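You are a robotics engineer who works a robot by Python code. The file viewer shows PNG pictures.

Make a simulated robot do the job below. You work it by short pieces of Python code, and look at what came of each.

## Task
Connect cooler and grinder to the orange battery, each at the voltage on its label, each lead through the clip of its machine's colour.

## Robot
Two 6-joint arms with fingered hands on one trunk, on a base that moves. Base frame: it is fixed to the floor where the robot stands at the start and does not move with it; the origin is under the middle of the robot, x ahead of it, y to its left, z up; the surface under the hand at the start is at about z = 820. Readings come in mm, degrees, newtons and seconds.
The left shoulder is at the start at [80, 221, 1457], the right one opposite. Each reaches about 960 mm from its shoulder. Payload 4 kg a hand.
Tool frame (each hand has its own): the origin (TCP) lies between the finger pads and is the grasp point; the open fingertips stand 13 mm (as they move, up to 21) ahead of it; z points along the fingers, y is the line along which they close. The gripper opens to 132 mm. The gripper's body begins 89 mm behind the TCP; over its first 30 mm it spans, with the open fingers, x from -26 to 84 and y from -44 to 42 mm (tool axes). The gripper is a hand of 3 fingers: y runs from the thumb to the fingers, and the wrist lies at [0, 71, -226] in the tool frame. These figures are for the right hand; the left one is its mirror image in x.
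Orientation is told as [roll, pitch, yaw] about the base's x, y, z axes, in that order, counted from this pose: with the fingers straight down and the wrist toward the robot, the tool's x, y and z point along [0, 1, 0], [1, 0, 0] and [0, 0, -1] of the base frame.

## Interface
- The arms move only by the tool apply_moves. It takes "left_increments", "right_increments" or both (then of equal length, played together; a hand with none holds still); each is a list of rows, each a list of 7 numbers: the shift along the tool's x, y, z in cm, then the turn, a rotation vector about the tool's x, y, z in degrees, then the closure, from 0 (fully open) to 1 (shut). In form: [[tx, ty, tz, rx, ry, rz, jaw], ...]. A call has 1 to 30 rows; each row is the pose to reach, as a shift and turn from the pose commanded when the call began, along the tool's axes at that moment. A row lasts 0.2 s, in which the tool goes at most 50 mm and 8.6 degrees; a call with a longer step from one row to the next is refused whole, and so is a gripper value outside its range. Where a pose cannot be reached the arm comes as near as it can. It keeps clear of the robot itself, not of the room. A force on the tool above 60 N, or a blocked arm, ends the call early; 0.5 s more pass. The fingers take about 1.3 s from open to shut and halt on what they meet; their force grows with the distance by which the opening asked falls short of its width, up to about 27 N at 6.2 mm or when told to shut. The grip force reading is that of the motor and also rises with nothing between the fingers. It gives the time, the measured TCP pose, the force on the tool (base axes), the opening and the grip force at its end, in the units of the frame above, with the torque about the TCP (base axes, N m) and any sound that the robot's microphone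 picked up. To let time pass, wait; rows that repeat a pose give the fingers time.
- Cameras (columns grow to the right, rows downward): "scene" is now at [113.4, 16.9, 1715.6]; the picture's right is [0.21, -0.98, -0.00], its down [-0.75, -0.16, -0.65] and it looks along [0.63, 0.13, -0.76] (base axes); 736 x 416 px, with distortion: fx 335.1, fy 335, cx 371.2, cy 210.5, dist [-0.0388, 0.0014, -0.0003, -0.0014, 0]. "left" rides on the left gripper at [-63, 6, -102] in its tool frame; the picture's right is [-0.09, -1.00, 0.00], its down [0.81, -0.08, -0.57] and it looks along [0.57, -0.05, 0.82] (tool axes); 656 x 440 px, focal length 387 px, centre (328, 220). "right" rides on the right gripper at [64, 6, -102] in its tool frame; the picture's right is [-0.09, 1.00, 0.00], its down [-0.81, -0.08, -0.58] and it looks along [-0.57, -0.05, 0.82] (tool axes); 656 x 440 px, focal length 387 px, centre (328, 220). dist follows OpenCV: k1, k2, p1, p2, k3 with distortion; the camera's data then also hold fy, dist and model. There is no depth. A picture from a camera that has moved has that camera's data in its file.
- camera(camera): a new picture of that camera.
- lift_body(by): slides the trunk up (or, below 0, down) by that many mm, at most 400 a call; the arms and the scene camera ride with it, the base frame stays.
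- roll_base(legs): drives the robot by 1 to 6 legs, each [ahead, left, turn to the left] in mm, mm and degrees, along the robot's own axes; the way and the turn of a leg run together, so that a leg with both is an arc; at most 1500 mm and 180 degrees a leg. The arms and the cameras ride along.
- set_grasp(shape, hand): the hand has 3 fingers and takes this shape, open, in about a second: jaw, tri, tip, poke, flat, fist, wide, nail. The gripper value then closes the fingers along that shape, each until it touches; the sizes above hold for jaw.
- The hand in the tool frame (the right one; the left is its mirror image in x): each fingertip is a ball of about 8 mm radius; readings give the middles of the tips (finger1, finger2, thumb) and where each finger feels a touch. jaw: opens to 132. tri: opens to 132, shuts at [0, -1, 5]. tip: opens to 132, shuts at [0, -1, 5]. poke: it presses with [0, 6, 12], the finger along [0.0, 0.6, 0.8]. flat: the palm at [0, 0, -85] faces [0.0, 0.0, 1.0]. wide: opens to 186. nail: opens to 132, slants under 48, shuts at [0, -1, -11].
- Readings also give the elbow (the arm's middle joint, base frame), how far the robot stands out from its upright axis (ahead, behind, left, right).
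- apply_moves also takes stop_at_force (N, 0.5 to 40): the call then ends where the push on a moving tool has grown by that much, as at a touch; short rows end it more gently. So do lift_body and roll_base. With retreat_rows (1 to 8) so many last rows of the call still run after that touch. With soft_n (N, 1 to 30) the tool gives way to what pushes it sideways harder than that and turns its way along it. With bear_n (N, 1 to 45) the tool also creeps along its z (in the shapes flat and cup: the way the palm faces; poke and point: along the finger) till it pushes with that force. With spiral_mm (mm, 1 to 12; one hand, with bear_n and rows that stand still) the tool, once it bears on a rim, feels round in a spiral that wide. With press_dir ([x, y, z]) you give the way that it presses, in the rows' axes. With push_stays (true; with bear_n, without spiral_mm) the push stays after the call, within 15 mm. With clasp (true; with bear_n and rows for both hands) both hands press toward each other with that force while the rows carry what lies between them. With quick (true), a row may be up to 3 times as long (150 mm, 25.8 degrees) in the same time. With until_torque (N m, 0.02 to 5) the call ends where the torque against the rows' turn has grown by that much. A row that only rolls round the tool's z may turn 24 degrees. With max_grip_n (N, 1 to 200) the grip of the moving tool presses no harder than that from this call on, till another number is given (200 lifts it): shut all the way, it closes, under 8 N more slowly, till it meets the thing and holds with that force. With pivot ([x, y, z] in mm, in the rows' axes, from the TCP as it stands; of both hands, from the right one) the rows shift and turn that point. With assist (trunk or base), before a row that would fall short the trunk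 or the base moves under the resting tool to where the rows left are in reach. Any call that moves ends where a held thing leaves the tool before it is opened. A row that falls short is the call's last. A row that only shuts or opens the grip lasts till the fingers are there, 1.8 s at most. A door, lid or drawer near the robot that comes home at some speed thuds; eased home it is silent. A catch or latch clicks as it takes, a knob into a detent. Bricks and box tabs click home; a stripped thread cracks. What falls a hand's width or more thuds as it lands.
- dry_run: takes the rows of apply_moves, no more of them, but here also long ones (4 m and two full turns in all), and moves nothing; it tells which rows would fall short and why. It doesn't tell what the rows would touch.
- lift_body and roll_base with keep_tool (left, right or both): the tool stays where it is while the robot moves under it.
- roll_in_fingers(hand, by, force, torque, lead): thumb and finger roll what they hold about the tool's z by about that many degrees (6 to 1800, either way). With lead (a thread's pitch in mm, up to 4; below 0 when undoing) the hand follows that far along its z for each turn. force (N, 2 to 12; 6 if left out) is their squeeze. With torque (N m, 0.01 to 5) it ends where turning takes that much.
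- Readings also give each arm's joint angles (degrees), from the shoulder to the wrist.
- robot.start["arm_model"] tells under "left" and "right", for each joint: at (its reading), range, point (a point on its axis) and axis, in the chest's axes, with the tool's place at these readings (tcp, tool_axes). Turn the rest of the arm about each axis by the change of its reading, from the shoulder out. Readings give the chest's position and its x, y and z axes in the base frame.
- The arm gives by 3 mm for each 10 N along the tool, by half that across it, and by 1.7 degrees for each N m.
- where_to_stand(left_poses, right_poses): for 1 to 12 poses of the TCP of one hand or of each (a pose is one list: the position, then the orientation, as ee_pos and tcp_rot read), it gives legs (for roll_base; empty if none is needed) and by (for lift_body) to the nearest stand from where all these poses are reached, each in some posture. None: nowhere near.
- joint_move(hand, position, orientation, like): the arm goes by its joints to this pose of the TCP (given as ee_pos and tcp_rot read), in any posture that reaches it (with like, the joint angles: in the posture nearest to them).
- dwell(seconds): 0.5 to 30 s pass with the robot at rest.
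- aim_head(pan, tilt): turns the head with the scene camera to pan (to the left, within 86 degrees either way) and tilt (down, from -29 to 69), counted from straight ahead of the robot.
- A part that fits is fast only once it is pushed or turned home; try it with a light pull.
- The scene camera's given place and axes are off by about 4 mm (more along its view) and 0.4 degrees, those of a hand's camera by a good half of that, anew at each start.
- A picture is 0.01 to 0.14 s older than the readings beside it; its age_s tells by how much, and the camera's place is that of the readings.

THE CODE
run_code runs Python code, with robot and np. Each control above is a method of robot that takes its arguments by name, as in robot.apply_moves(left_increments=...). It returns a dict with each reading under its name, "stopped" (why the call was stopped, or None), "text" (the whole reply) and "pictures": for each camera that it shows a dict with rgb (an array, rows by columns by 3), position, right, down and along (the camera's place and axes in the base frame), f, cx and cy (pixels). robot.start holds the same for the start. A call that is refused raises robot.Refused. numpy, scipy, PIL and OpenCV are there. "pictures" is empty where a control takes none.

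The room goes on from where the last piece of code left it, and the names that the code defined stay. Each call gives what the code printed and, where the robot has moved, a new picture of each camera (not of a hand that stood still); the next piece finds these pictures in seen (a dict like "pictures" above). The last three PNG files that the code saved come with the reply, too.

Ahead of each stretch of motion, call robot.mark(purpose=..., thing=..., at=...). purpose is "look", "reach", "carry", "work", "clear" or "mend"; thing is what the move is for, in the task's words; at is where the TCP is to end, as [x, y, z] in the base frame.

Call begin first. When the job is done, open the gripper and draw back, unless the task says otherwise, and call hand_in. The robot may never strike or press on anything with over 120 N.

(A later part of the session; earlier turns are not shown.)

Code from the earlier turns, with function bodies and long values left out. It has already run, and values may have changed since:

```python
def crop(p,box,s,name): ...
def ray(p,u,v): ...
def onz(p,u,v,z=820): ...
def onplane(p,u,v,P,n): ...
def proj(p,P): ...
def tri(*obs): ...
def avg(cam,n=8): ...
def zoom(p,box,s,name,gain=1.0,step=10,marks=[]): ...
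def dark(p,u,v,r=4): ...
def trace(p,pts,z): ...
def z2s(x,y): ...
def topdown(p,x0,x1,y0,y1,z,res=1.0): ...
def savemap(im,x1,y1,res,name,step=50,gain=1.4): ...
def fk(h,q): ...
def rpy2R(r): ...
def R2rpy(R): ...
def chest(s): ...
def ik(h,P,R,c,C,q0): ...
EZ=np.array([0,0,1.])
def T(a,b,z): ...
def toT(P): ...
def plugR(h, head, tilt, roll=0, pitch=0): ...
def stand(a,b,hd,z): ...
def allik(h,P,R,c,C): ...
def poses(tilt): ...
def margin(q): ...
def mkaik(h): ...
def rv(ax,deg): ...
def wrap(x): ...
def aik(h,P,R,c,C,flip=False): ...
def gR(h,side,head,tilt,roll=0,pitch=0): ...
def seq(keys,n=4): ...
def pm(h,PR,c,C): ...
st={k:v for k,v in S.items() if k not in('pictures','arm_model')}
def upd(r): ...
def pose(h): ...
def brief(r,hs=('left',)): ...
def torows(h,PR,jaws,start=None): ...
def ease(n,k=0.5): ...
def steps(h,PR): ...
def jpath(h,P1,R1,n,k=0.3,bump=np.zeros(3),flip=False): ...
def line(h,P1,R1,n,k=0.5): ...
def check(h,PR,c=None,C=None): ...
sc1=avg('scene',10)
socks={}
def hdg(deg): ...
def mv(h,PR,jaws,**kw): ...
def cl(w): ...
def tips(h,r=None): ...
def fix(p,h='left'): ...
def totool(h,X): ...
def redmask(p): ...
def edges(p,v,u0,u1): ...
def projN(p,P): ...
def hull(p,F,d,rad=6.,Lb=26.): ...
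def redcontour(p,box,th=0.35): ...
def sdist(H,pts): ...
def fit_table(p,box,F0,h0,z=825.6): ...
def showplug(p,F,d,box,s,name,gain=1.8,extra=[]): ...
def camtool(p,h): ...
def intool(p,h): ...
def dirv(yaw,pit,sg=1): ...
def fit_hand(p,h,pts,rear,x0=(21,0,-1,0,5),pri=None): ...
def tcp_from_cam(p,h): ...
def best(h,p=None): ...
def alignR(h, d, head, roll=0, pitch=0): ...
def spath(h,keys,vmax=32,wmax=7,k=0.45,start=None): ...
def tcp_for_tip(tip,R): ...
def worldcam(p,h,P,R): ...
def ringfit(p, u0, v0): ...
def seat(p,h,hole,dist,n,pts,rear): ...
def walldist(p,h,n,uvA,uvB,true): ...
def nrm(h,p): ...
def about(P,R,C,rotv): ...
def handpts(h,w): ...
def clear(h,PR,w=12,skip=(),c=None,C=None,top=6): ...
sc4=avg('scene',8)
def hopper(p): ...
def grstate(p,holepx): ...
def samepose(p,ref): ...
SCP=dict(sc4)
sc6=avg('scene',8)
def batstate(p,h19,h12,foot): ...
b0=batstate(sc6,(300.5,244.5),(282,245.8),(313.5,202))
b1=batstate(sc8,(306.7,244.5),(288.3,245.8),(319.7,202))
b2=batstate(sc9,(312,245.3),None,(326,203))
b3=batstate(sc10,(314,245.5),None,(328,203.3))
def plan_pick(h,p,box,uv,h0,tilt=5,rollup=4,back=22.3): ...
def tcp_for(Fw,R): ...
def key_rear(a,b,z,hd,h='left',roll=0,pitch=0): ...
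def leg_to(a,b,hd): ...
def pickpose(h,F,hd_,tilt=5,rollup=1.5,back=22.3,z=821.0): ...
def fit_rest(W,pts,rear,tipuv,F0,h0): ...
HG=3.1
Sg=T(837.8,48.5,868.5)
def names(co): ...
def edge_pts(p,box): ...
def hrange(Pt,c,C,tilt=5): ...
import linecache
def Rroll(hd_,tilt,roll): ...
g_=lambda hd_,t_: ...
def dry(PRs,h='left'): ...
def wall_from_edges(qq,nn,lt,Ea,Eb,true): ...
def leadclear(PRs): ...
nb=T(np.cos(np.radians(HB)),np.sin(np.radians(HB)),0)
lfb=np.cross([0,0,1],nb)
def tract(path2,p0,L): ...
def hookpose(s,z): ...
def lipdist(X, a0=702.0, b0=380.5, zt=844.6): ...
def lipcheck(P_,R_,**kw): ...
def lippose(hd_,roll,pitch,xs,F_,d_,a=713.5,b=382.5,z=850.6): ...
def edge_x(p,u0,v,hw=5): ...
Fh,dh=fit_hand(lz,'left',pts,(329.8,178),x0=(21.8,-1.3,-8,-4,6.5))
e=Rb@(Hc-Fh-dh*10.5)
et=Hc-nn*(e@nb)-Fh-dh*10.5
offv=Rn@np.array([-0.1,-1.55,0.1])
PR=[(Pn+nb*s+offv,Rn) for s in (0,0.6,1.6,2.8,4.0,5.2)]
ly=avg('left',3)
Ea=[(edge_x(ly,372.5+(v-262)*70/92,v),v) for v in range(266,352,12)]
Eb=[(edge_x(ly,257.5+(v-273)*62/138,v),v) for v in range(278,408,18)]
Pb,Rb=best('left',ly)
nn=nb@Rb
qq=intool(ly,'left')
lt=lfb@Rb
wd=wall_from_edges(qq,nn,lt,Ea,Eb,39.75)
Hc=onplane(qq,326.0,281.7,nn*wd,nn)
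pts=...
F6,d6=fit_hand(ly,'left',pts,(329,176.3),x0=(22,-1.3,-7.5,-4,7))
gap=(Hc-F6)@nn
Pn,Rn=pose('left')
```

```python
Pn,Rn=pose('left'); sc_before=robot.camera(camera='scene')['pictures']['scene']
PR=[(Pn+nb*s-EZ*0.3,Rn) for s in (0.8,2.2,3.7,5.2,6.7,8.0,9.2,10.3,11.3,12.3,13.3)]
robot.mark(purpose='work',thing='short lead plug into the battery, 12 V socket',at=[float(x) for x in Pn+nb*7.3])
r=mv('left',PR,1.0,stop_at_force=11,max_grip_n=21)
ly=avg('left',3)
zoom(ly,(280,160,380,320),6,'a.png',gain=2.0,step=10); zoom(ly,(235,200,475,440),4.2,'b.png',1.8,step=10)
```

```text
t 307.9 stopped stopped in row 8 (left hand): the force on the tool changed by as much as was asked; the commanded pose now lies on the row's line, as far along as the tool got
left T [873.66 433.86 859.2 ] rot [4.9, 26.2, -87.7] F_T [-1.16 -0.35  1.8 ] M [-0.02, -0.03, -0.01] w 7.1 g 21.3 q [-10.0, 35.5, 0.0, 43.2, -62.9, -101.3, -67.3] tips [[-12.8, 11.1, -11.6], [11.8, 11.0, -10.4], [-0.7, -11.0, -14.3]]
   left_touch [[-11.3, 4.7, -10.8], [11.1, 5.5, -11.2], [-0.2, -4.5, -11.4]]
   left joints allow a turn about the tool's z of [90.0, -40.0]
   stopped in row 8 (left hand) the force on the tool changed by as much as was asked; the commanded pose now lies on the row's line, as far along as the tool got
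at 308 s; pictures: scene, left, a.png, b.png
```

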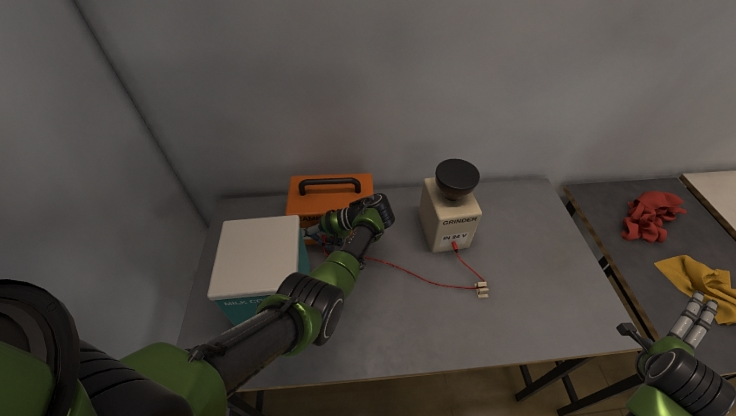

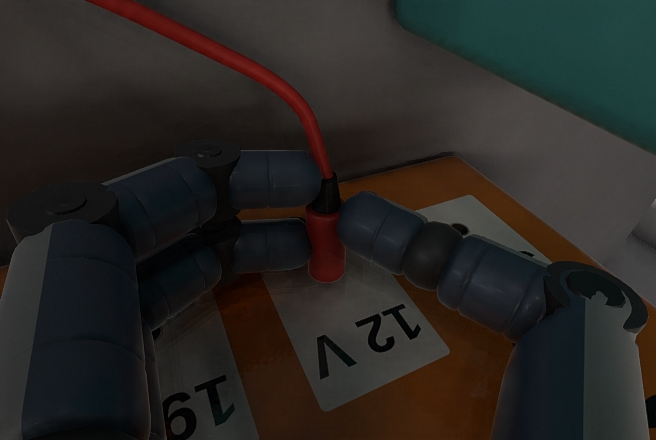

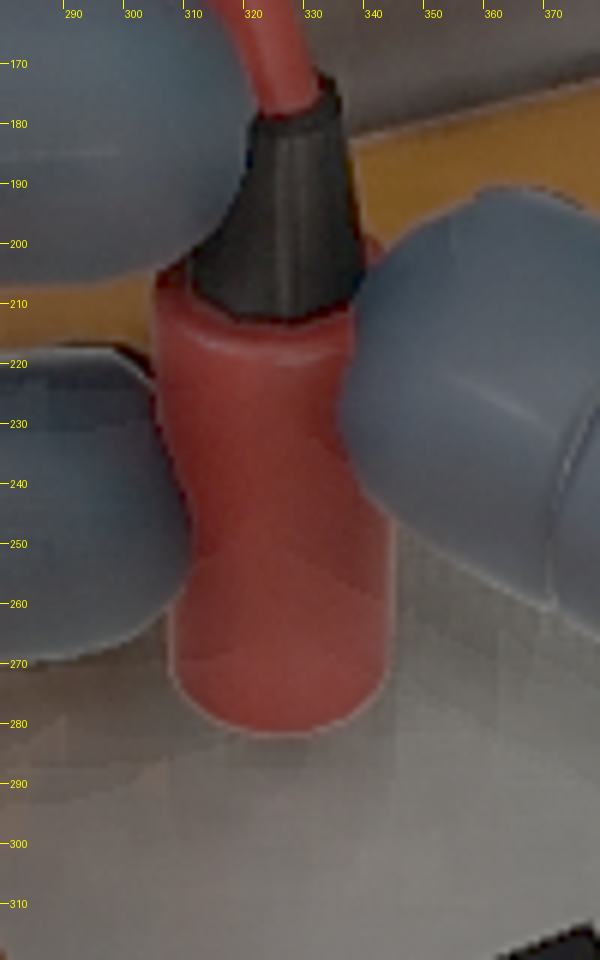

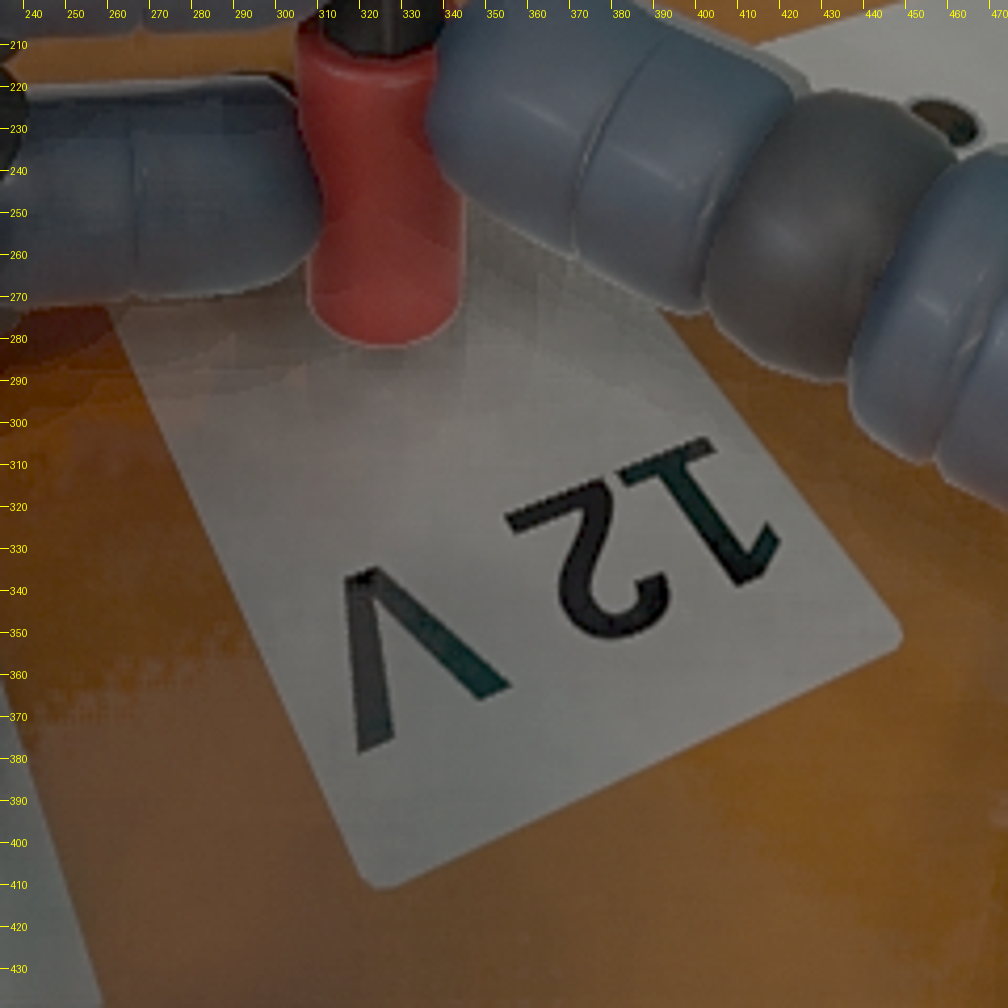

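```python
print(r['text'][-900:])
Ea=[(edge_x(ly,394+(v-277)*54/70,v),v) for v in range(280,344,9)]; Eb=[(edge_x(ly,260.5+(v-273)*59/132,v),v) for v in range(280,402,17)]
Pb,Rb=best('left',ly); nn=nb@Rb; qq=intool(ly,'left'); lt=lfb@Rb
wd=wall_from_edges(qq,nn,lt,Ea,Eb,39.75); print(wd,toT(Pb),'wall a',toT(Pb+Rb@(F6+nn*(wd-F6@nn))))
pts=[(305,208),(305.2,220),(307.6,262),(308.2,271),(312.5,277.8),(319,281),(326,282.2),(334,281),(340.5,276.5),(344.2,268),(345,255),(345.2,246),(343.5,202)]
F6,d6=fit_hand(ly,'left',pts,(328,177.3),x0=(22,-1.3,-7.5,-4,7)); print([np.round(F6-d6*(F6[0]-x_)/d6[0],1)[1:].tolist() for x_ in (12,0,-12)])
print('gap',wd-F6@nn,'dir',toT(Rb@d6))
ids=[i for i in range(1,185) if 'code%d'%i in linecache.cache and 'stop_at_force=12' in ''.join(linecache.cache['code%d'%i][2])]
print(ids)
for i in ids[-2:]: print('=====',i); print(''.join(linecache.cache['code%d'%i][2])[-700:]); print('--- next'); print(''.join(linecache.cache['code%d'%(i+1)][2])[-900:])
```

```text
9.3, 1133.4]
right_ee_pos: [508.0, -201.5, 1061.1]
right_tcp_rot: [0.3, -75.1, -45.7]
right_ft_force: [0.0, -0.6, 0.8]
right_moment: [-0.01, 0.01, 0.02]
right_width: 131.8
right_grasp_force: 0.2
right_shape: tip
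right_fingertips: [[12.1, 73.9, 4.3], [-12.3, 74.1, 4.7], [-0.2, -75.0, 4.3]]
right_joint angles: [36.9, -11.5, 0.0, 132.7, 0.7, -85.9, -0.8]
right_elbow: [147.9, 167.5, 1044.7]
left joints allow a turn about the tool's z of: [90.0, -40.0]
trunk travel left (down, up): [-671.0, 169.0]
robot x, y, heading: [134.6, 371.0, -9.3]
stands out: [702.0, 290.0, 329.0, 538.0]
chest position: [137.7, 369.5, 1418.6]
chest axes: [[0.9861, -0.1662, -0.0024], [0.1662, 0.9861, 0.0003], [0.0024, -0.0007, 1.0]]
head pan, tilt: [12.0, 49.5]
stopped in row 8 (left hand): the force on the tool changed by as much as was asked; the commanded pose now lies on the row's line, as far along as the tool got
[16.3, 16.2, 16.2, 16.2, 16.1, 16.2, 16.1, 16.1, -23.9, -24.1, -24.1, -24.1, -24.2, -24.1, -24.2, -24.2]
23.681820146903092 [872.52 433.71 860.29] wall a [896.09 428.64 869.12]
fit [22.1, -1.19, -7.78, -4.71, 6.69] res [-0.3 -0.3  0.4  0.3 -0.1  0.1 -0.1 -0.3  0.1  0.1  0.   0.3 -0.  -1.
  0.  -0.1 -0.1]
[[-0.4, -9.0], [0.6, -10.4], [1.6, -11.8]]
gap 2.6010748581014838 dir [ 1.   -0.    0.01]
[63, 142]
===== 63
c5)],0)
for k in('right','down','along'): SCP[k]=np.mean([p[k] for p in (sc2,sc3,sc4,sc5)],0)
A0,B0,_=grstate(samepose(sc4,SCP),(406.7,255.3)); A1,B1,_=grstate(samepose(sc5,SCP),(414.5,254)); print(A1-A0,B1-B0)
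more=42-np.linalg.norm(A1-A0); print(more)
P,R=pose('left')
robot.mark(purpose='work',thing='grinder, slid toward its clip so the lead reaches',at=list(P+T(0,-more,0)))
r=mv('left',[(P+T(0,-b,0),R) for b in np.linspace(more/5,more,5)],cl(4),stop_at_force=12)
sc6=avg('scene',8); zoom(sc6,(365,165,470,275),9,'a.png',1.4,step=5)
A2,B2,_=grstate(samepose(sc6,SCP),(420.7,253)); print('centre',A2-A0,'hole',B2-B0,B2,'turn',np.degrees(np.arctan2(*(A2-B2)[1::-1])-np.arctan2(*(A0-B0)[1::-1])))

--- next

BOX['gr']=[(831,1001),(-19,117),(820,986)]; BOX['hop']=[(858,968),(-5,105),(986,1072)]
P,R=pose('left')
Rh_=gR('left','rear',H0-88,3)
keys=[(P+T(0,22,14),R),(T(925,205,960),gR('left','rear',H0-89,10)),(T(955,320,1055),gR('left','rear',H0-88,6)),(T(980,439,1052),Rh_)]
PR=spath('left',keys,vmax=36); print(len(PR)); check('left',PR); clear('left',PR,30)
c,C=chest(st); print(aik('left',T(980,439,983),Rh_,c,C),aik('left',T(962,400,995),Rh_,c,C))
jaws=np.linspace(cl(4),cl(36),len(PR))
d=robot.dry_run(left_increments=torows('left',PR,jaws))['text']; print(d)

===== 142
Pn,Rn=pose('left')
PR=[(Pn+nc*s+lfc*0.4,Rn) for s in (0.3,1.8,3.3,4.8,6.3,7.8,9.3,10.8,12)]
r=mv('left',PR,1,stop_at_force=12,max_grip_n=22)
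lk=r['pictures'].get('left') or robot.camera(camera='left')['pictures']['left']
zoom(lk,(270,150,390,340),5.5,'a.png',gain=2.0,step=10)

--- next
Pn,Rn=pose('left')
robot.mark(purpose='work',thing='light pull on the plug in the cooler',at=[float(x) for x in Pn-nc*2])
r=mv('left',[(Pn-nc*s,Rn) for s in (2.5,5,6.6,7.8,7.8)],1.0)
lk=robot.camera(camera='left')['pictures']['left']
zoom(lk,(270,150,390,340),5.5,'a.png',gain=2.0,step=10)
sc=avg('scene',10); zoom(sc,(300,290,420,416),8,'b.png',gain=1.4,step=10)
at 308 s; pictures: none, as the robot has not moved
```

```python
Pn,Rn=pose('left')
PR=[(Pn+nb*s+EZ*0.2,Rn) for s in (2,3.8,5.2,6.3,7.3,8.2,9.1,10)]
r=mv('left',PR,1.0,stop_at_force=14.5,max_grip_n=22)
ly=r['pictures'].get('left') or robot.camera(camera='left')['pictures']['left']
zoom(ly,(280,160,380,320),6,'a.png',gain=2.0,step=10); zoom(ly,(235,200,475,440),4.2,'b.png',1.8,step=10)
```

```text
t 310.2 stopped stopped in row 8 (left hand): the force on the tool changed by as much as was asked; the commanded pose now lies on the row's line, as far along as the tool got
left T [874.78 434.72 858.6 ] rot [4.9, 26.3, -87.7] F_T [-5.3   1.11  3.1 ] M [-0.03, -0.1, -0.06] w 7.3 g 22.0 q [-9.8, 36.6, 0.0, 41.1, -62.8, -100.7, -66.5] tips [[-12.8, 11.1, -11.6], [11.8, 11.0, -10.4], [0.2, -10.0, -13.7]]
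   left_touch [[-11.3, 5.2, -11.3], [10.7, 6.3, -10.8], [1.0, -5.4, -12.1]]
   left joints allow a turn about the tool's z of [90.0, -30.0]
   heard snap
   stopped in row 8 (left hand) the force on the tool changed by as much as was asked; the commanded pose now lies on the row's line, as far along as the tool got
at 310 s; pictures: scene, a.png, b.png
```

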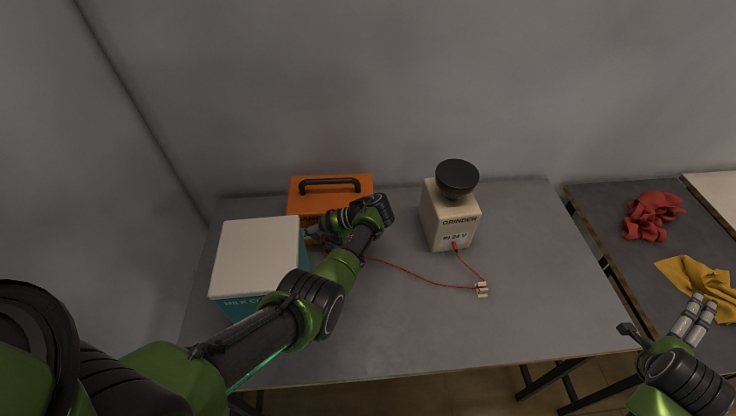

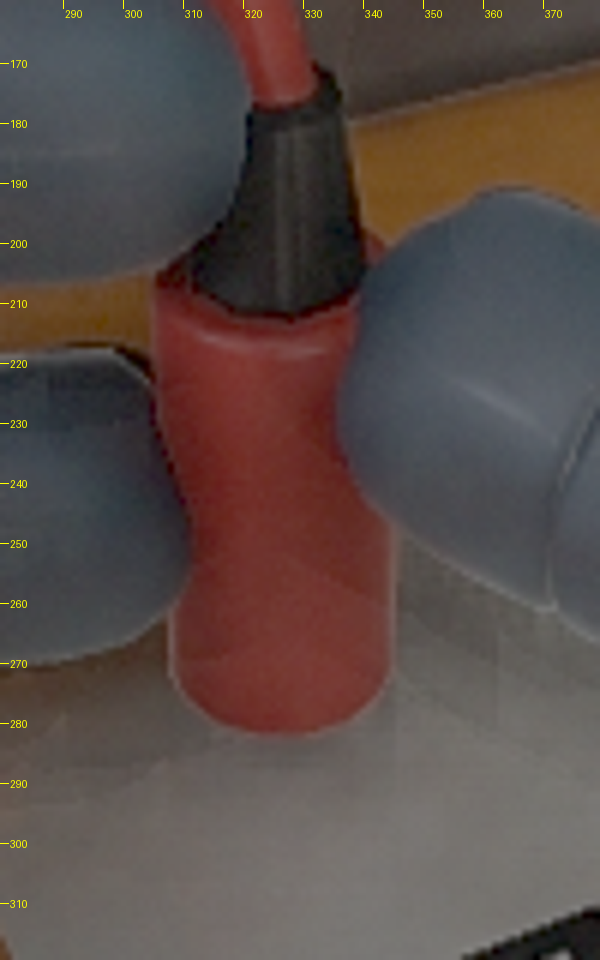

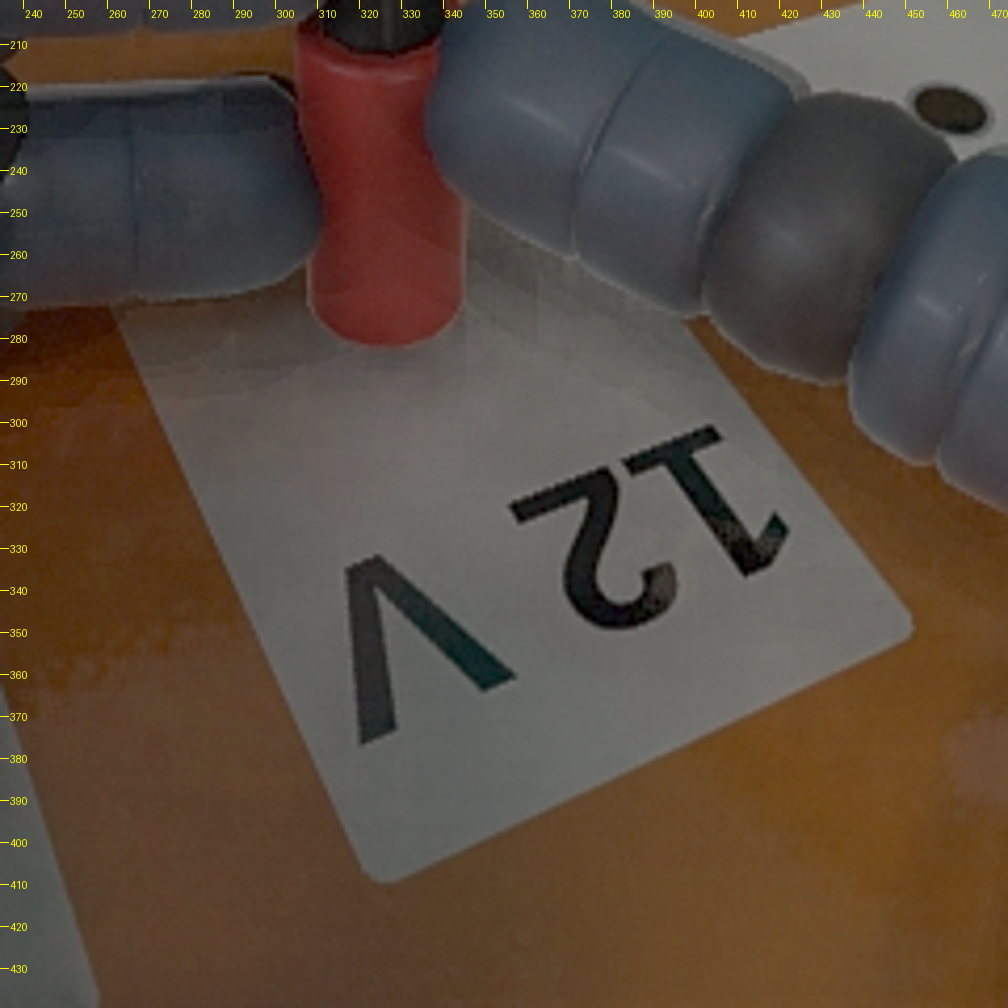

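```python
Pn,Rn=pose('left')
robot.mark(purpose='work',thing='light pull on the plug in the battery',at=[float(x) for x in Pn-nb*2])
r=mv('left',[(Pn-nb*s+EZ*0.6,Rn) for s in (2.0,3.6,4.6,5.2,5.2,5.2)],1.0)
lk=r['pictures'].get('left') or robot.camera(camera='left')['pictures']['left']
zoom(lk,(235,200,475,440),4.2,'b.png',1.8,step=10)
Ea=[(edge_x(lk,398+(v-278)*52/68,v),v) for v in range(282,342,9)]; Eb=[(edge_x(lk,261+(v-273)*59.5/131,v),v) for v in range(280,400,17)]
Pb,Rb=best('left',lk); nn=nb@Rb; qq=intool(lk,'left'); lt=lfb@Rb
wd=wall_from_edges(qq,nn,lt,Ea,Eb,39.75); print(wd,'gap',wd-F6@nn,'wall',toT(Pb+Rb@(F6+nn*(wd-F6@nn))))
```

```text
t 311.5 stopped None
left T [874.13 434.41 860.  ] rot [4.9, 26.2, -87.7] F_T [ 7.15 -0.85  0.4 ] M [-0.02, 0.03, 0.05] w 7.1 g 21.8 q [-9.9, 35.6, 0.0, 43.3, -62.9, -101.2, -67.4] tips [[-12.8, 11.1, -11.6], [11.8, 11.0, -10.4], [0.2, -10.0, -13.7]]
   left_mean force [6.41, 0.56, 0.6]
   left_touch [[-11.4, 5.0, -11.3], [10.1, 5.7, -11.3], [-0.1, -4.9, -11.4]]
   right_mean force [0.41, 0.3, -0.09]
   left joints allow a turn about the tool's z of [90.0, -40.0]
[17.0, 16.9, 16.9, 16.9, 16.8, 16.7, 16.8, -23.7, -24.1, -24.0, -24.0, -24.0, -24.0, -24.0, -24.0]
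22.377120912276922 gap 1.30171269156628 wall [896.01 428.97 869.72]
at 312 s; pictures: scene, b.png
```

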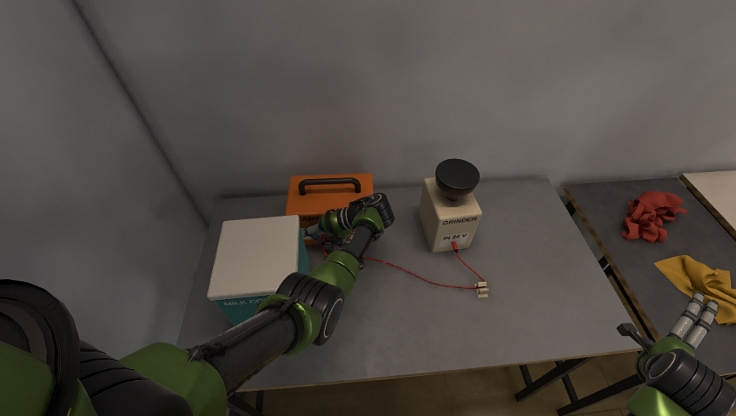

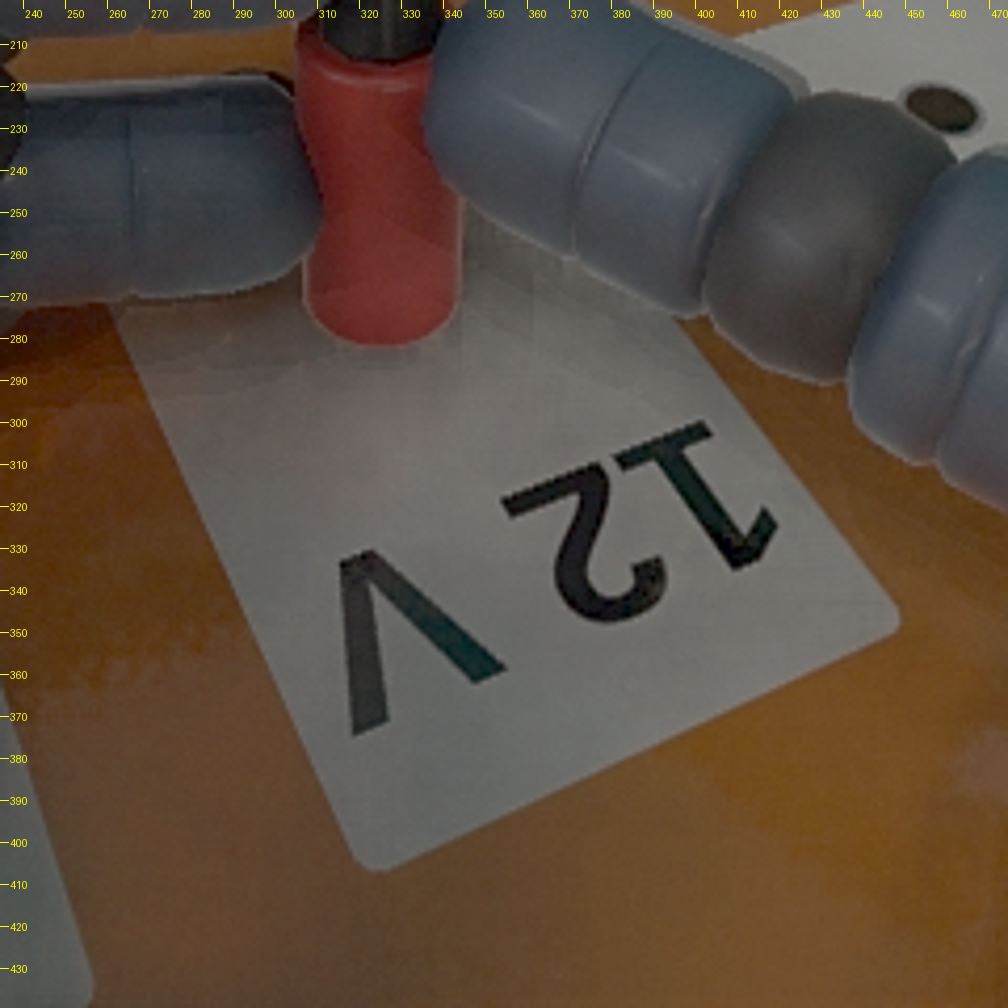

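```python
Ea=[(edge_x(ly,400+(v-278)*52/68,v),v) for v in range(282,342,9)]; Eb=[(edge_x(ly,261+(v-273)*60/131,v),v) for v in range(280,400,17)]
_,Rb_=best('left',ly); print('wall at the snap',wall_from_edges(intool(ly,'left'),nb@Rb_,lfb@Rb_,Ea,Eb,39.75),'under pull',wd)
sc=robot.camera(camera='scene')['pictures']['scene']; cam_=np.array(sc['position']); c,C=chest(st)
tg_=[T(880,429,869),T(880,316,869),T(702,392,835),T(620,560,868),T(590,520,830),T(780,400,830),T(701,-10,835)]
def occl(P_,R_):
    q,m=aik('left',P_,R_,c,C); pts=c+fk('left',q)[2]@C.T; hp=handpts('left',40)
    X=np.vstack([P_+np.array([a_ for a_,_,_ in hp])@R_.T,[pts[5]*(1-t)+pts[3]*t for t in np.linspace(0,1,12)],[pts[3]*(1-t)+pts[1]*t for t in np.linspace(0,1,8)]]); rr=np.r_[[b_ for _,b_,_ in hp],np.linspace(45,65,12),[60]*8]
    o=[]
    for g in tg_:
        d=(g-cam_)/np.linalg.norm(g-cam_); Y=X-cam_; o.append(round(float((np.linalg.norm(Y-np.outer(Y@d,d),axis=1)-rr).min())))
    return round(m),o,toT(pts[3]).round()
for a_,b_,z_,rpy in [(600,300,980,(-30,10,0)),(560,250,960,(-45,15,0)),(540,200,940,(-60,15,0)),(600,150,960,(-60,25,0)),(560,300,1000,(-45,30,0)),(520,380,1000,(-45,20,0))]:
    P_,R_=T(a_,b_,z_),Rroll(*rpy); print((a_,b_,z_),rpy,occl(P_,R_))
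for a_,b_,z_,rpy in [(620,400,1050,(0,-60,-20)),(600,450,1100,(0,-70,-10)),(580,350,1000,(0,-60,-30)),(620,330,1000,(0,-50,-30)),(560,400,1020,(0,-70,-30)),(620,600,1120,(0,-75,10))]:
    P_,R_=T(a_,b_,z_),rpy2R(rpy); print((a_,b_,z_),rpy,occl(P_,R_))
```

```text
[17.3, 17.4, 17.3, 17.4, 17.4, 17.3, 17.3, -23.6, -23.9, -23.8, -23.8, -23.9, -23.9, -23.9, -23.9]
wall at the snap 21.5116807639247 under pull 22.377120912276922
(600, 300, 980) (-30, 10, 0) (-7, [89, 57, 9, 64, 26, 27, 61], array([ 347.,  503., 1043.]))
(560, 250, 960) (-45, 15, 0) (3, [150, 118, 61, 91, 55, 89, 60], array([ 328.,  525., 1041.]))
(540, 200, 940) (-60, 15, 0) (12, [164, 155, 96, 90, 71, 131, 61], array([ 330.,  517., 1042.]))
(600, 150, 960) (-60, 25, 0) (22, [164, 135, 77, 82, 61, 113, 24], array([ 347.,  487., 1045.]))
(560, 300, 1000) (-45, 30, 0) (8, [119, 118, 2, 71, 37, 47, 136], array([ 285.,  606., 1049.]))
(520, 380, 1000) (-45, 20, 0) (-1, [122, 132, 44, 36, 4, 75, 178], array([ 252.,  649., 1065.]))
(620, 400, 1050) (0, -60, -20) (-4, [57, 89, 26, -42, -12, 0, 231], array([ 195.,  589., 1066.]))
(600, 450, 1100) (0, -70, -10) (-13, [72, 125, 57, -27, -7, 55, 231], array([ 120.,  600., 1105.]))
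(580, 350, 1000) (0, -60, -30) (2, [116, 121, -1, -7, -36, 44, 231], array([ 179.,  634., 1082.]))
(620, 330, 1000) (0, -50, -30) (3, [49, 73, -10, -9, -43, 5, 200], array([ 261.,  577., 1048.]))
(560, 400, 1020) (0, -70, -30) (-1, [128, 153, 28, 34, -4, 64, 231], array([  79.,  599., 1135.]))
(620, 600, 1120) (0, -75, 10) (-12, [164, 186, 140, 26, 64, 148, 231], array([ 148.,  445., 1096.]))
at 312 s; pictures: none, as the robot has not moved
```

```python
Pn,Rn=pose('left'); zt_=Rn[:,2]
ez_=[(Pn+nb*s,Rn) for s in (2.4,4.1,4.1,2.9)]
# on easing, the hand itself hardly moves: the spring of the arm takes it up
P1_=Pn+nb*2.0
opn=[(Pn+nb*2.7,Rn),(P1_,Rn)]
ks=[(P1_-zt_*10-nb*1.5,Rn),(P1_-zt_*30-nb*5,Rn),(P1_-zt_*62-nb*16+T(0,-6,0),Rroll(-3,8,25)),(T(800,355,940),Rroll(-14,9,18)),(T(700,280,958),Rroll(-34,11,8)),(T(570,200,950),Rroll(-58,15,0))]
out_=[ks[0]]+spath('left',ks[1:],vmax=34,wmax=7,k=0.35,start=ks[0])
p3=ez_+opn+out_; n_=len(out_)
jw=[1]*4+[cl(26),cl(26)]+[cl(26)]*6+list(np.linspace(cl(26),0,n_-6))
print(len(p3)); check('left',p3); clear('left',out_[:7],w=26,top=3); clear('left',out_[7:11],w=75,top=3); clear('left',out_[11:],w=132,top=3); print(leadclear(out_),occl(*ks[-1]))
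d_=dry(p3); print(d_); assert d_.startswith('every')
robot.mark(purpose='clear',thing='plug of the short lead in the battery',at=[float(x) for x in ks[-1][0]])
r=mv('left',p3,jw)
sc=avg('scene',10); zoom(sc,(190,150,530,380),4.2,'a.png',1.3,step=20)
```

```text
22
steps [32.54  6.71] margins [13, 12, 12, 13, 13, 14, 13, 11, 7, 5, 4, 5, 6, 6, 7, 7, 7, 8, 9, 10, 11, 12] qend [ -46.8     0.43    0.    117.06  -42.58 -103.08  -94.05]
clearance [((3.9, 'fd', 0), 'bat'), ((18.8, 'tm', 2), 'cool'), ((38.2, 'fd', 0), 'table')]
clearance [((61.9, 'tm', 0), 'lid'), ((67.7, 'tm', 0), 'cool'), ((109.4, 'tm', 0), 'bat')]
clearance [((115.4, 'tm', 0), 'lid'), ((121.4, 'tm', 0), 'cool'), ((129.5, 'fd', 4), 'table')]
[46, 49, 58, 61, 67, 78, 90, 102, 121, 140, 159, 176, 184, 192, 200, 209] (12, [164, 130, 78, 86, 60, 112, 38], array([ 339.,  501., 1043.]))
every row is in reach
t 317.8 stopped None
left T [565.28 199.69 947.3 ] rot [15.0, 0.0, -140.3] F_T [0.29 0.67 1.3 ] M [0.01, 0.02, 0.02] w 132.0 g 0.0 q [-47.9, -0.5, 0.0, 117.8, -43.0, -103.6, -93.1] tips [[-11.5, 73.7, 5.4], [11.8, 74.4, 4.7], [0.2, -75.1, 4.7]]
   left joints allow a turn about the tool's z of [80.0, -10.0]
at 318 s; pictures: scene, left, a.png
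```

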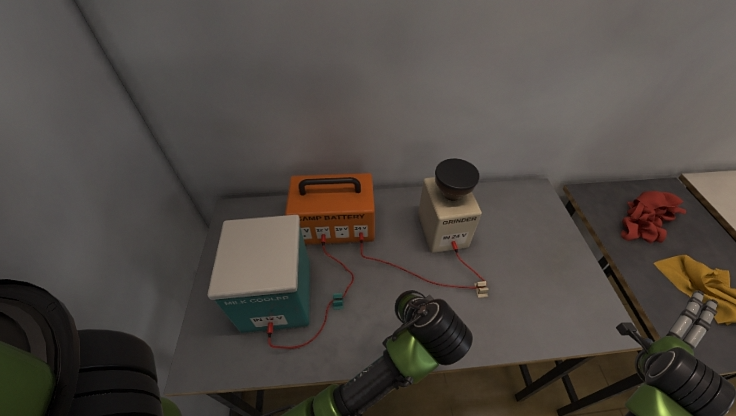

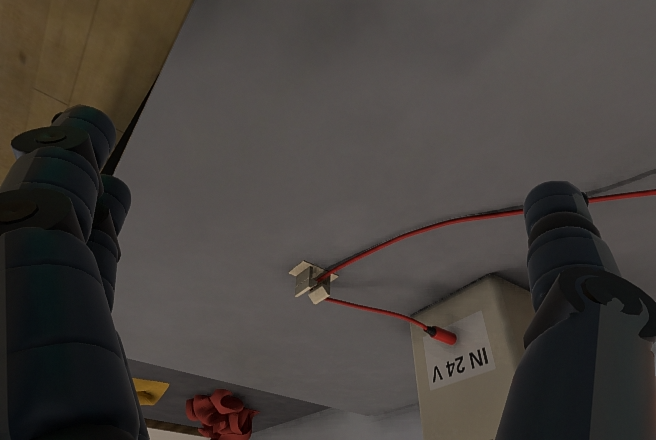

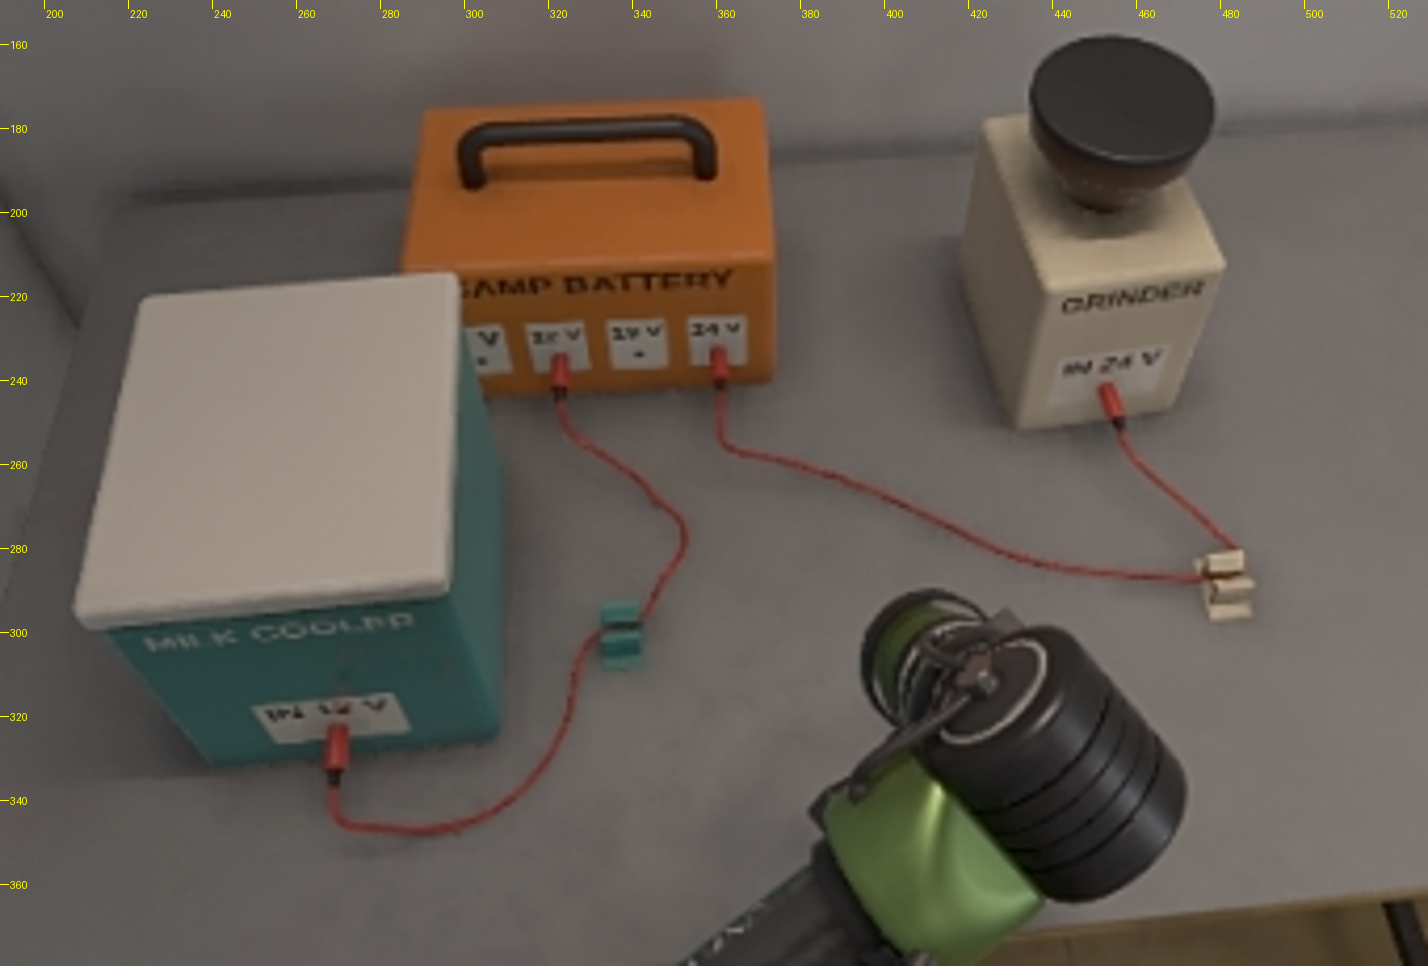

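```python
sc=avg('scene',16); lk=avg('left',8)
zoom(sc,(310,222,372,318),10,'a.png',1.3,step=10)
zoom(lk,(270,235,510,400),5,'b.png',1.6,step=20)
# same corners at the start (sc1) and now
zoom(sc1,(150,120,450,290),4.5,'c.png',1.3,step=10)
for nm,uvs,z_ in (('battery foot',[(373.5,240.3)],820),('grinder foot',[(431.5,251.5),(468.5,247)],820),('cooler foot',[(239.5,331.5),(308,325.5)],820)):
    print(nm,[toT(onz(sc,*uv,z_)).round(1).tolist() for uv in uvs])
print({k:toT(v).round(1).tolist() for k,v in socks.items()})
for nm,uv in (('19',(341.7,233.6)),): print(nm,toT(onz(sc,*dark(sc,*uv,2),868.5)))
for nm,uv in (('12 rear',(322.8,244.2)),('24 rear',(361,242.2)),('gr rear',(456.2,252)),('cool rear',(268.9,337))): print(nm,toT(onz(sc,*uv,868.5)))
```

```text
battery foot [[894.0, 271.3, 820.0]]
grinder foot [[836.2, 99.2, 820.0], [841.7, -18.3, 820.0]]
cooler foot [[637.4, 643.9, 820.0], [638.6, 467.2, 820.0]]
{'gr': [820.7, 89.8, 882.6], '24': [897.6, 349.5, 871.9], '19': [897.7, 405.5, 871.2], '12': [898.3, 461.4, 870.8], 'cool': [631.9, 551.0, 871.3]}
19 [891.41 367.4  868.5 ]
12 rear [859.38 423.56 868.5 ]
24 rear [856.37 311.94 868.5 ]
gr rear [796.87  41.79 868.5 ]
cool rear [598.21 553.01 868.5 ]
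at 318 s; pictures: a.png, b.png, c.png
```

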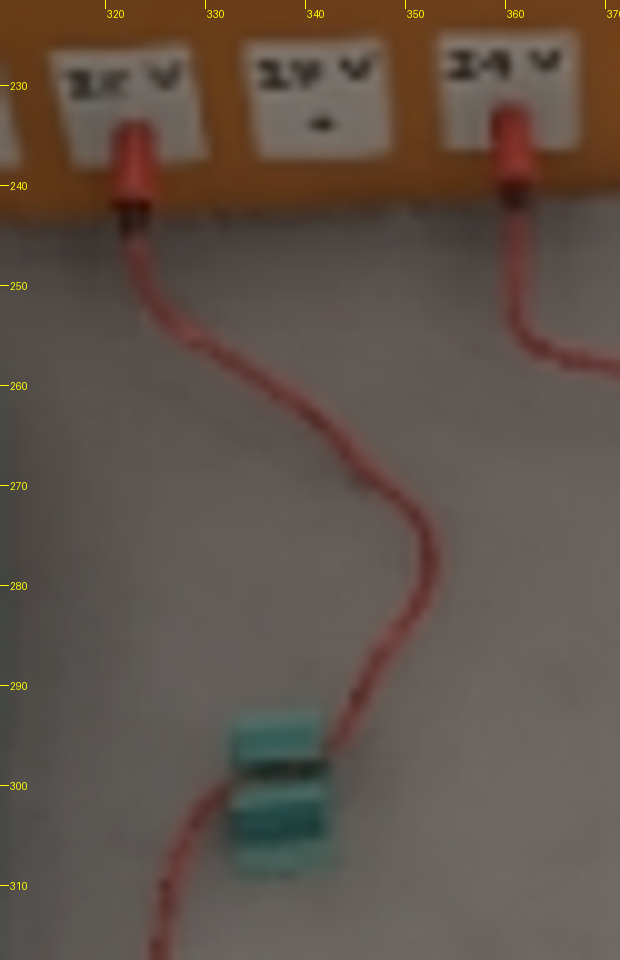

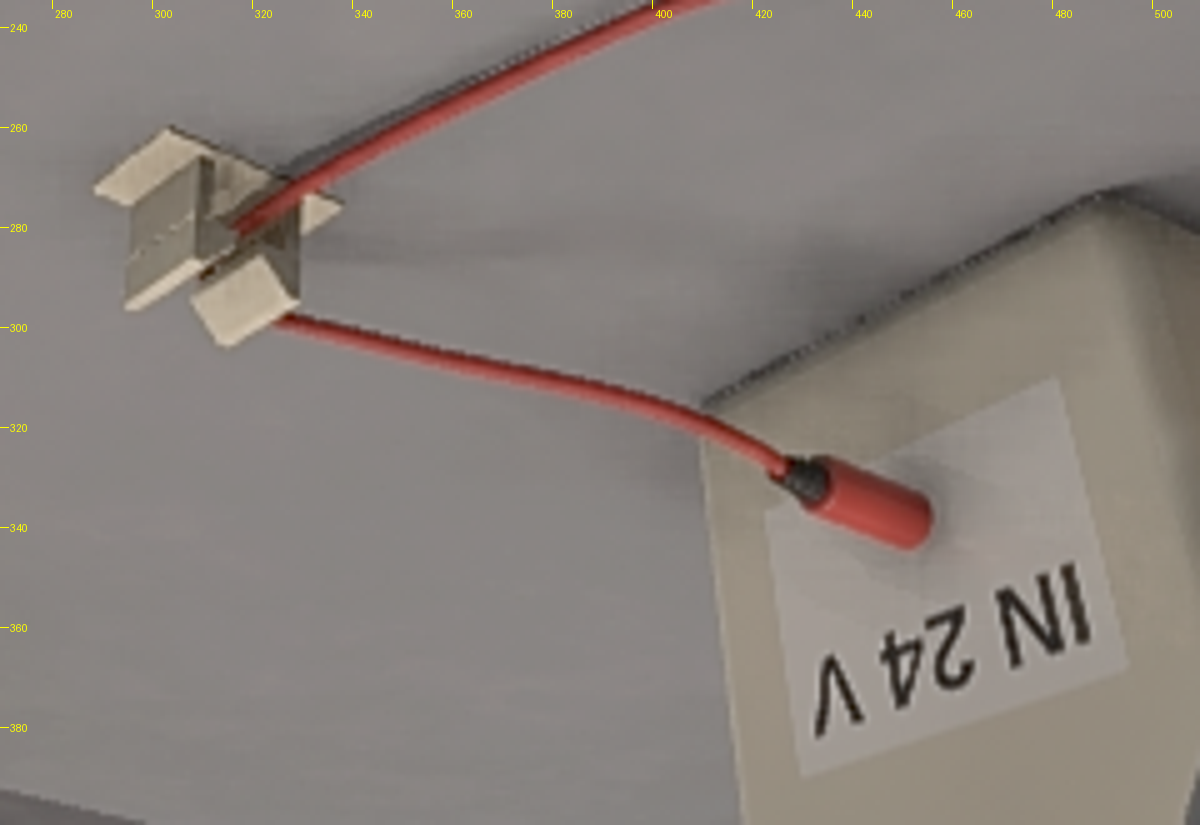

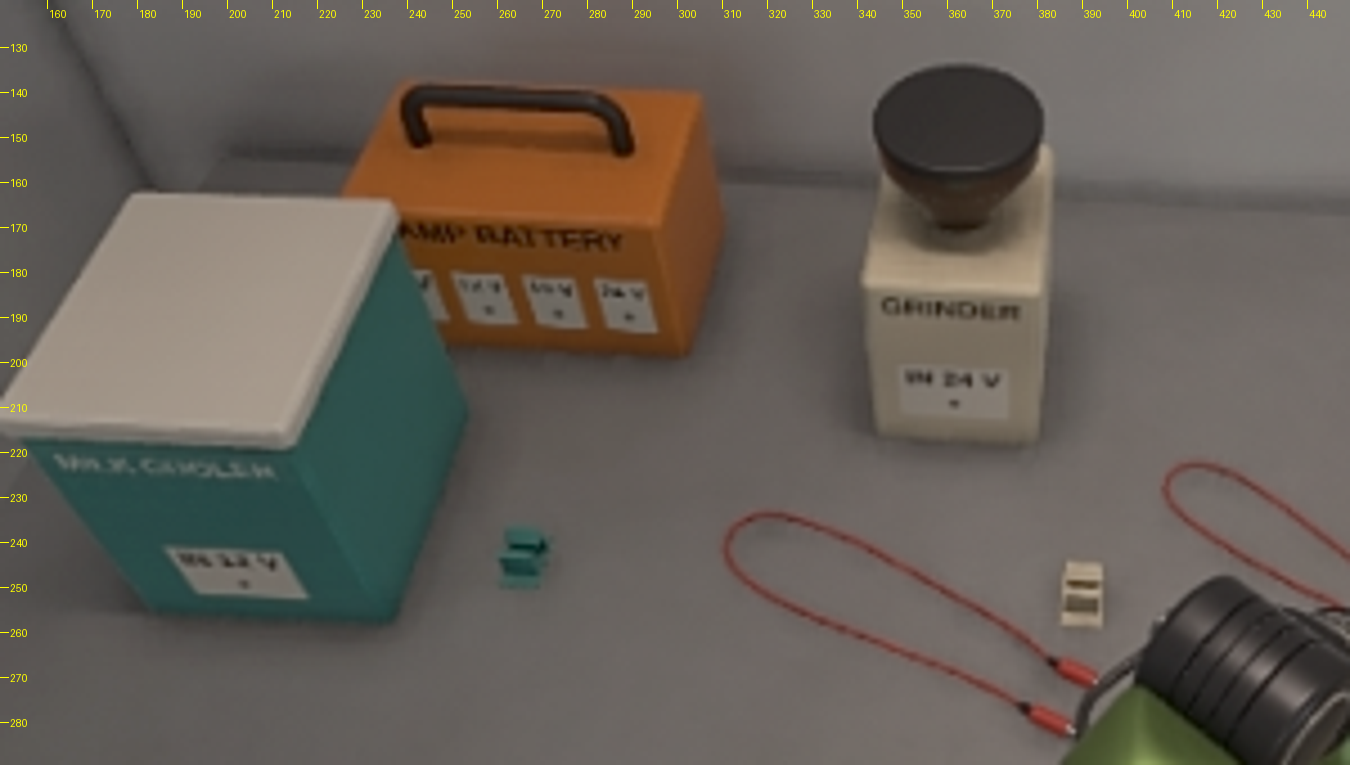

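```python
zoom(sc1,(335,195,405,265),12,'a.png',1.3,step=5); zoom(sc,(420,232,495,302),12,'b.png',1.3,step=5)
st0={'grL':(343.9,216.6,820),'grR':(380.2,217.3,820),'cream':(390,258.5,821),'teal':(264.7,249.7,821),'coolR':(237,257.3,820),'batR':(302.5,198.2,820),'grTopL':(341.3,183.5,986),'grTopR':(382.3,184,986)}
st1={'grL':(431.5,251.3,820),'grR':(468.5,247,820),'cream':(482.5,296.4,821),'teal':(337.9,308.4,821),'coolR':(308,325.3,820),'batR':(373.5,240.3,820),'grTopL':(438.3,217.7,986),'grTopR':(481,212.8,986)}
for k_ in st0:
    A_,B_=toT(onz(sc1,*st0[k_])),toT(onz(sc,*st1[k_])); print(k_,A_.round(1),B_.round(1),(B_-A_).round(1))
for nm,p_,u_ in (('start',sc1,(361.3,209.3)),): print(nm,toT(onz(p_,*dark(p_,*u_,2),868.5)))
print('grinder plug front now',toT(onz(sc,452.7,242.6,868.5)))
```

```text
grL [834.4 151.4 820. ] [836.9  99.1 820. ] [  2.5 -52.4  -0. ]
grR [840.8  26.2 820. ] [841.7 -18.3 820. ] [  0.9 -44.5   0. ]
cream [676.3 -14.2 821. ] [676.  -11.6 821. ] [-0.3  2.6  0. ]
teal [678.4 386.2 821. ] [678.6 388.  821. ] [0.2 1.8 0. ]
coolR [644.  466.2 820. ] [639.1 467.2 820. ] [-4.8  1.  -0. ]
batR [908.7 312.2 820. ] [894.  271.3 820. ] [-14.7 -40.9  -0. ]
grTopL [829.8 148.3 986. ] [834.3 104.3 986. ] [  4.4 -44.1   0. ]
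grTopR [837.2  22.8 986. ] [840.4 -15.1 986. ] [  3.2 -37.9  -0. ]
start [831.23  88.73 868.5 ]
grinder plug front now [830.07  43.79 868.5 ]
at 318 s; pictures: a.png, b.png
```

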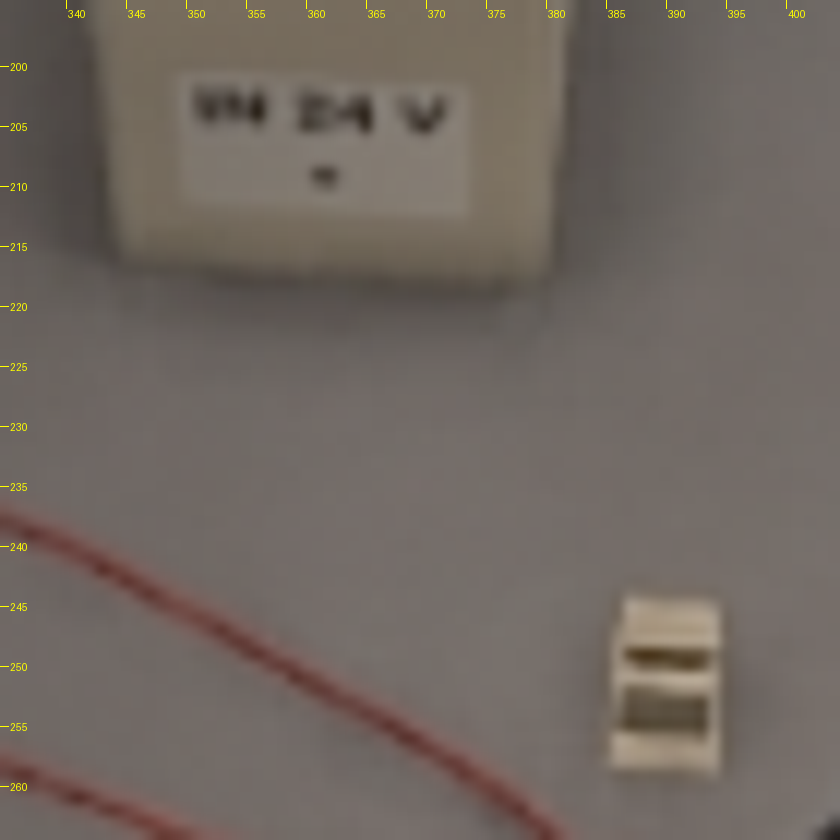

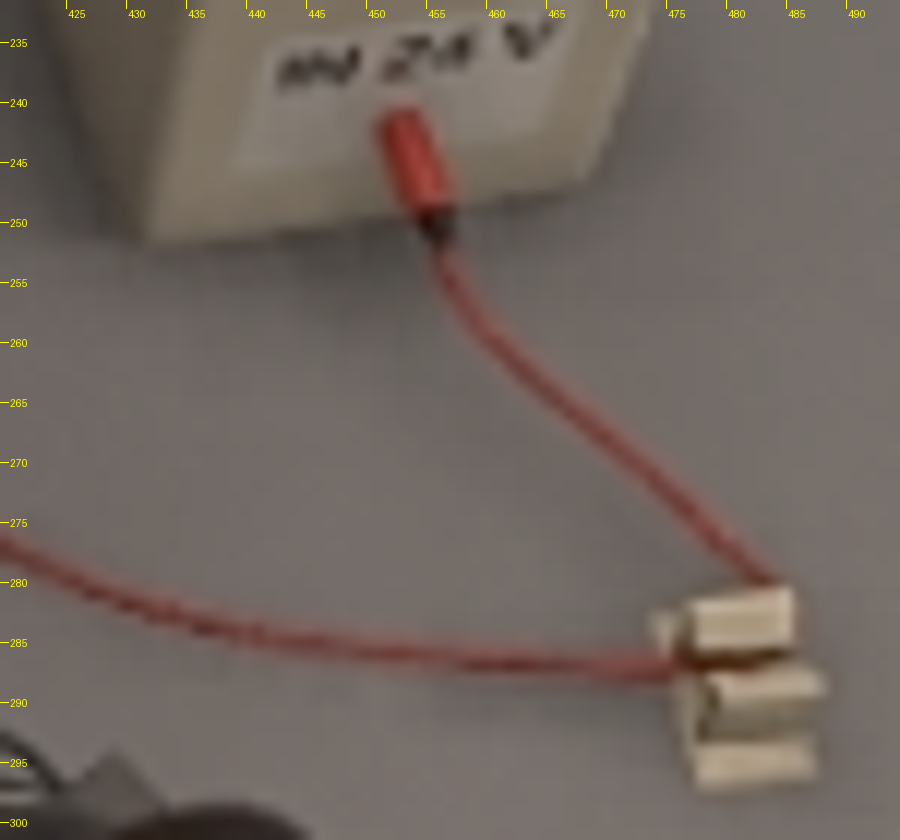

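```python
A0,B0,_=grstate(samepose(sc4,SCP),(406.7,255.3)); A2,B2,_=grstate(samepose(sc6,SCP),(420.7,253)); print('same view: centre',A0,A2-A0,'hole',B0,B2-B0)
print('Sg',toT(Sg),'HG',HG, 'b0..b3',b0,b1,b2,b3)
zoom(sc,(425,150,490,210),12,'a.png',1.5,step=5); zoom(sc1,(335,125,390,175),14,'b.png',1.5,step=5)
```

```text
same view: centre [ 906.37   91.13 1070.  ] [  2.98 -41.94   0.  ] hole [830.78  90.26 868.5 ] [  3.46 -48.11   0.  ]
Sg [837.8  48.5 868.5] HG 3.1 b0..b3 (array([899.29, 406.37, 868.5 ]), array([899.89, 461.74, 868.5 ]), array([980.39, 355.68, 968.  ])) (array([897.22, 387.86, 868.5 ]), array([897.51, 443.46, 868.5 ]), array([978.64, 337.2 , 968.  ])) (array([892.89, 371.78, 868.5 ]), None, array([972.85, 318.45, 968.  ])) (array([890.34, 366.53, 868.5 ]), None, array([971.09, 312.52, 968.  ]))
at 318 s; pictures: a.png, b.png
```

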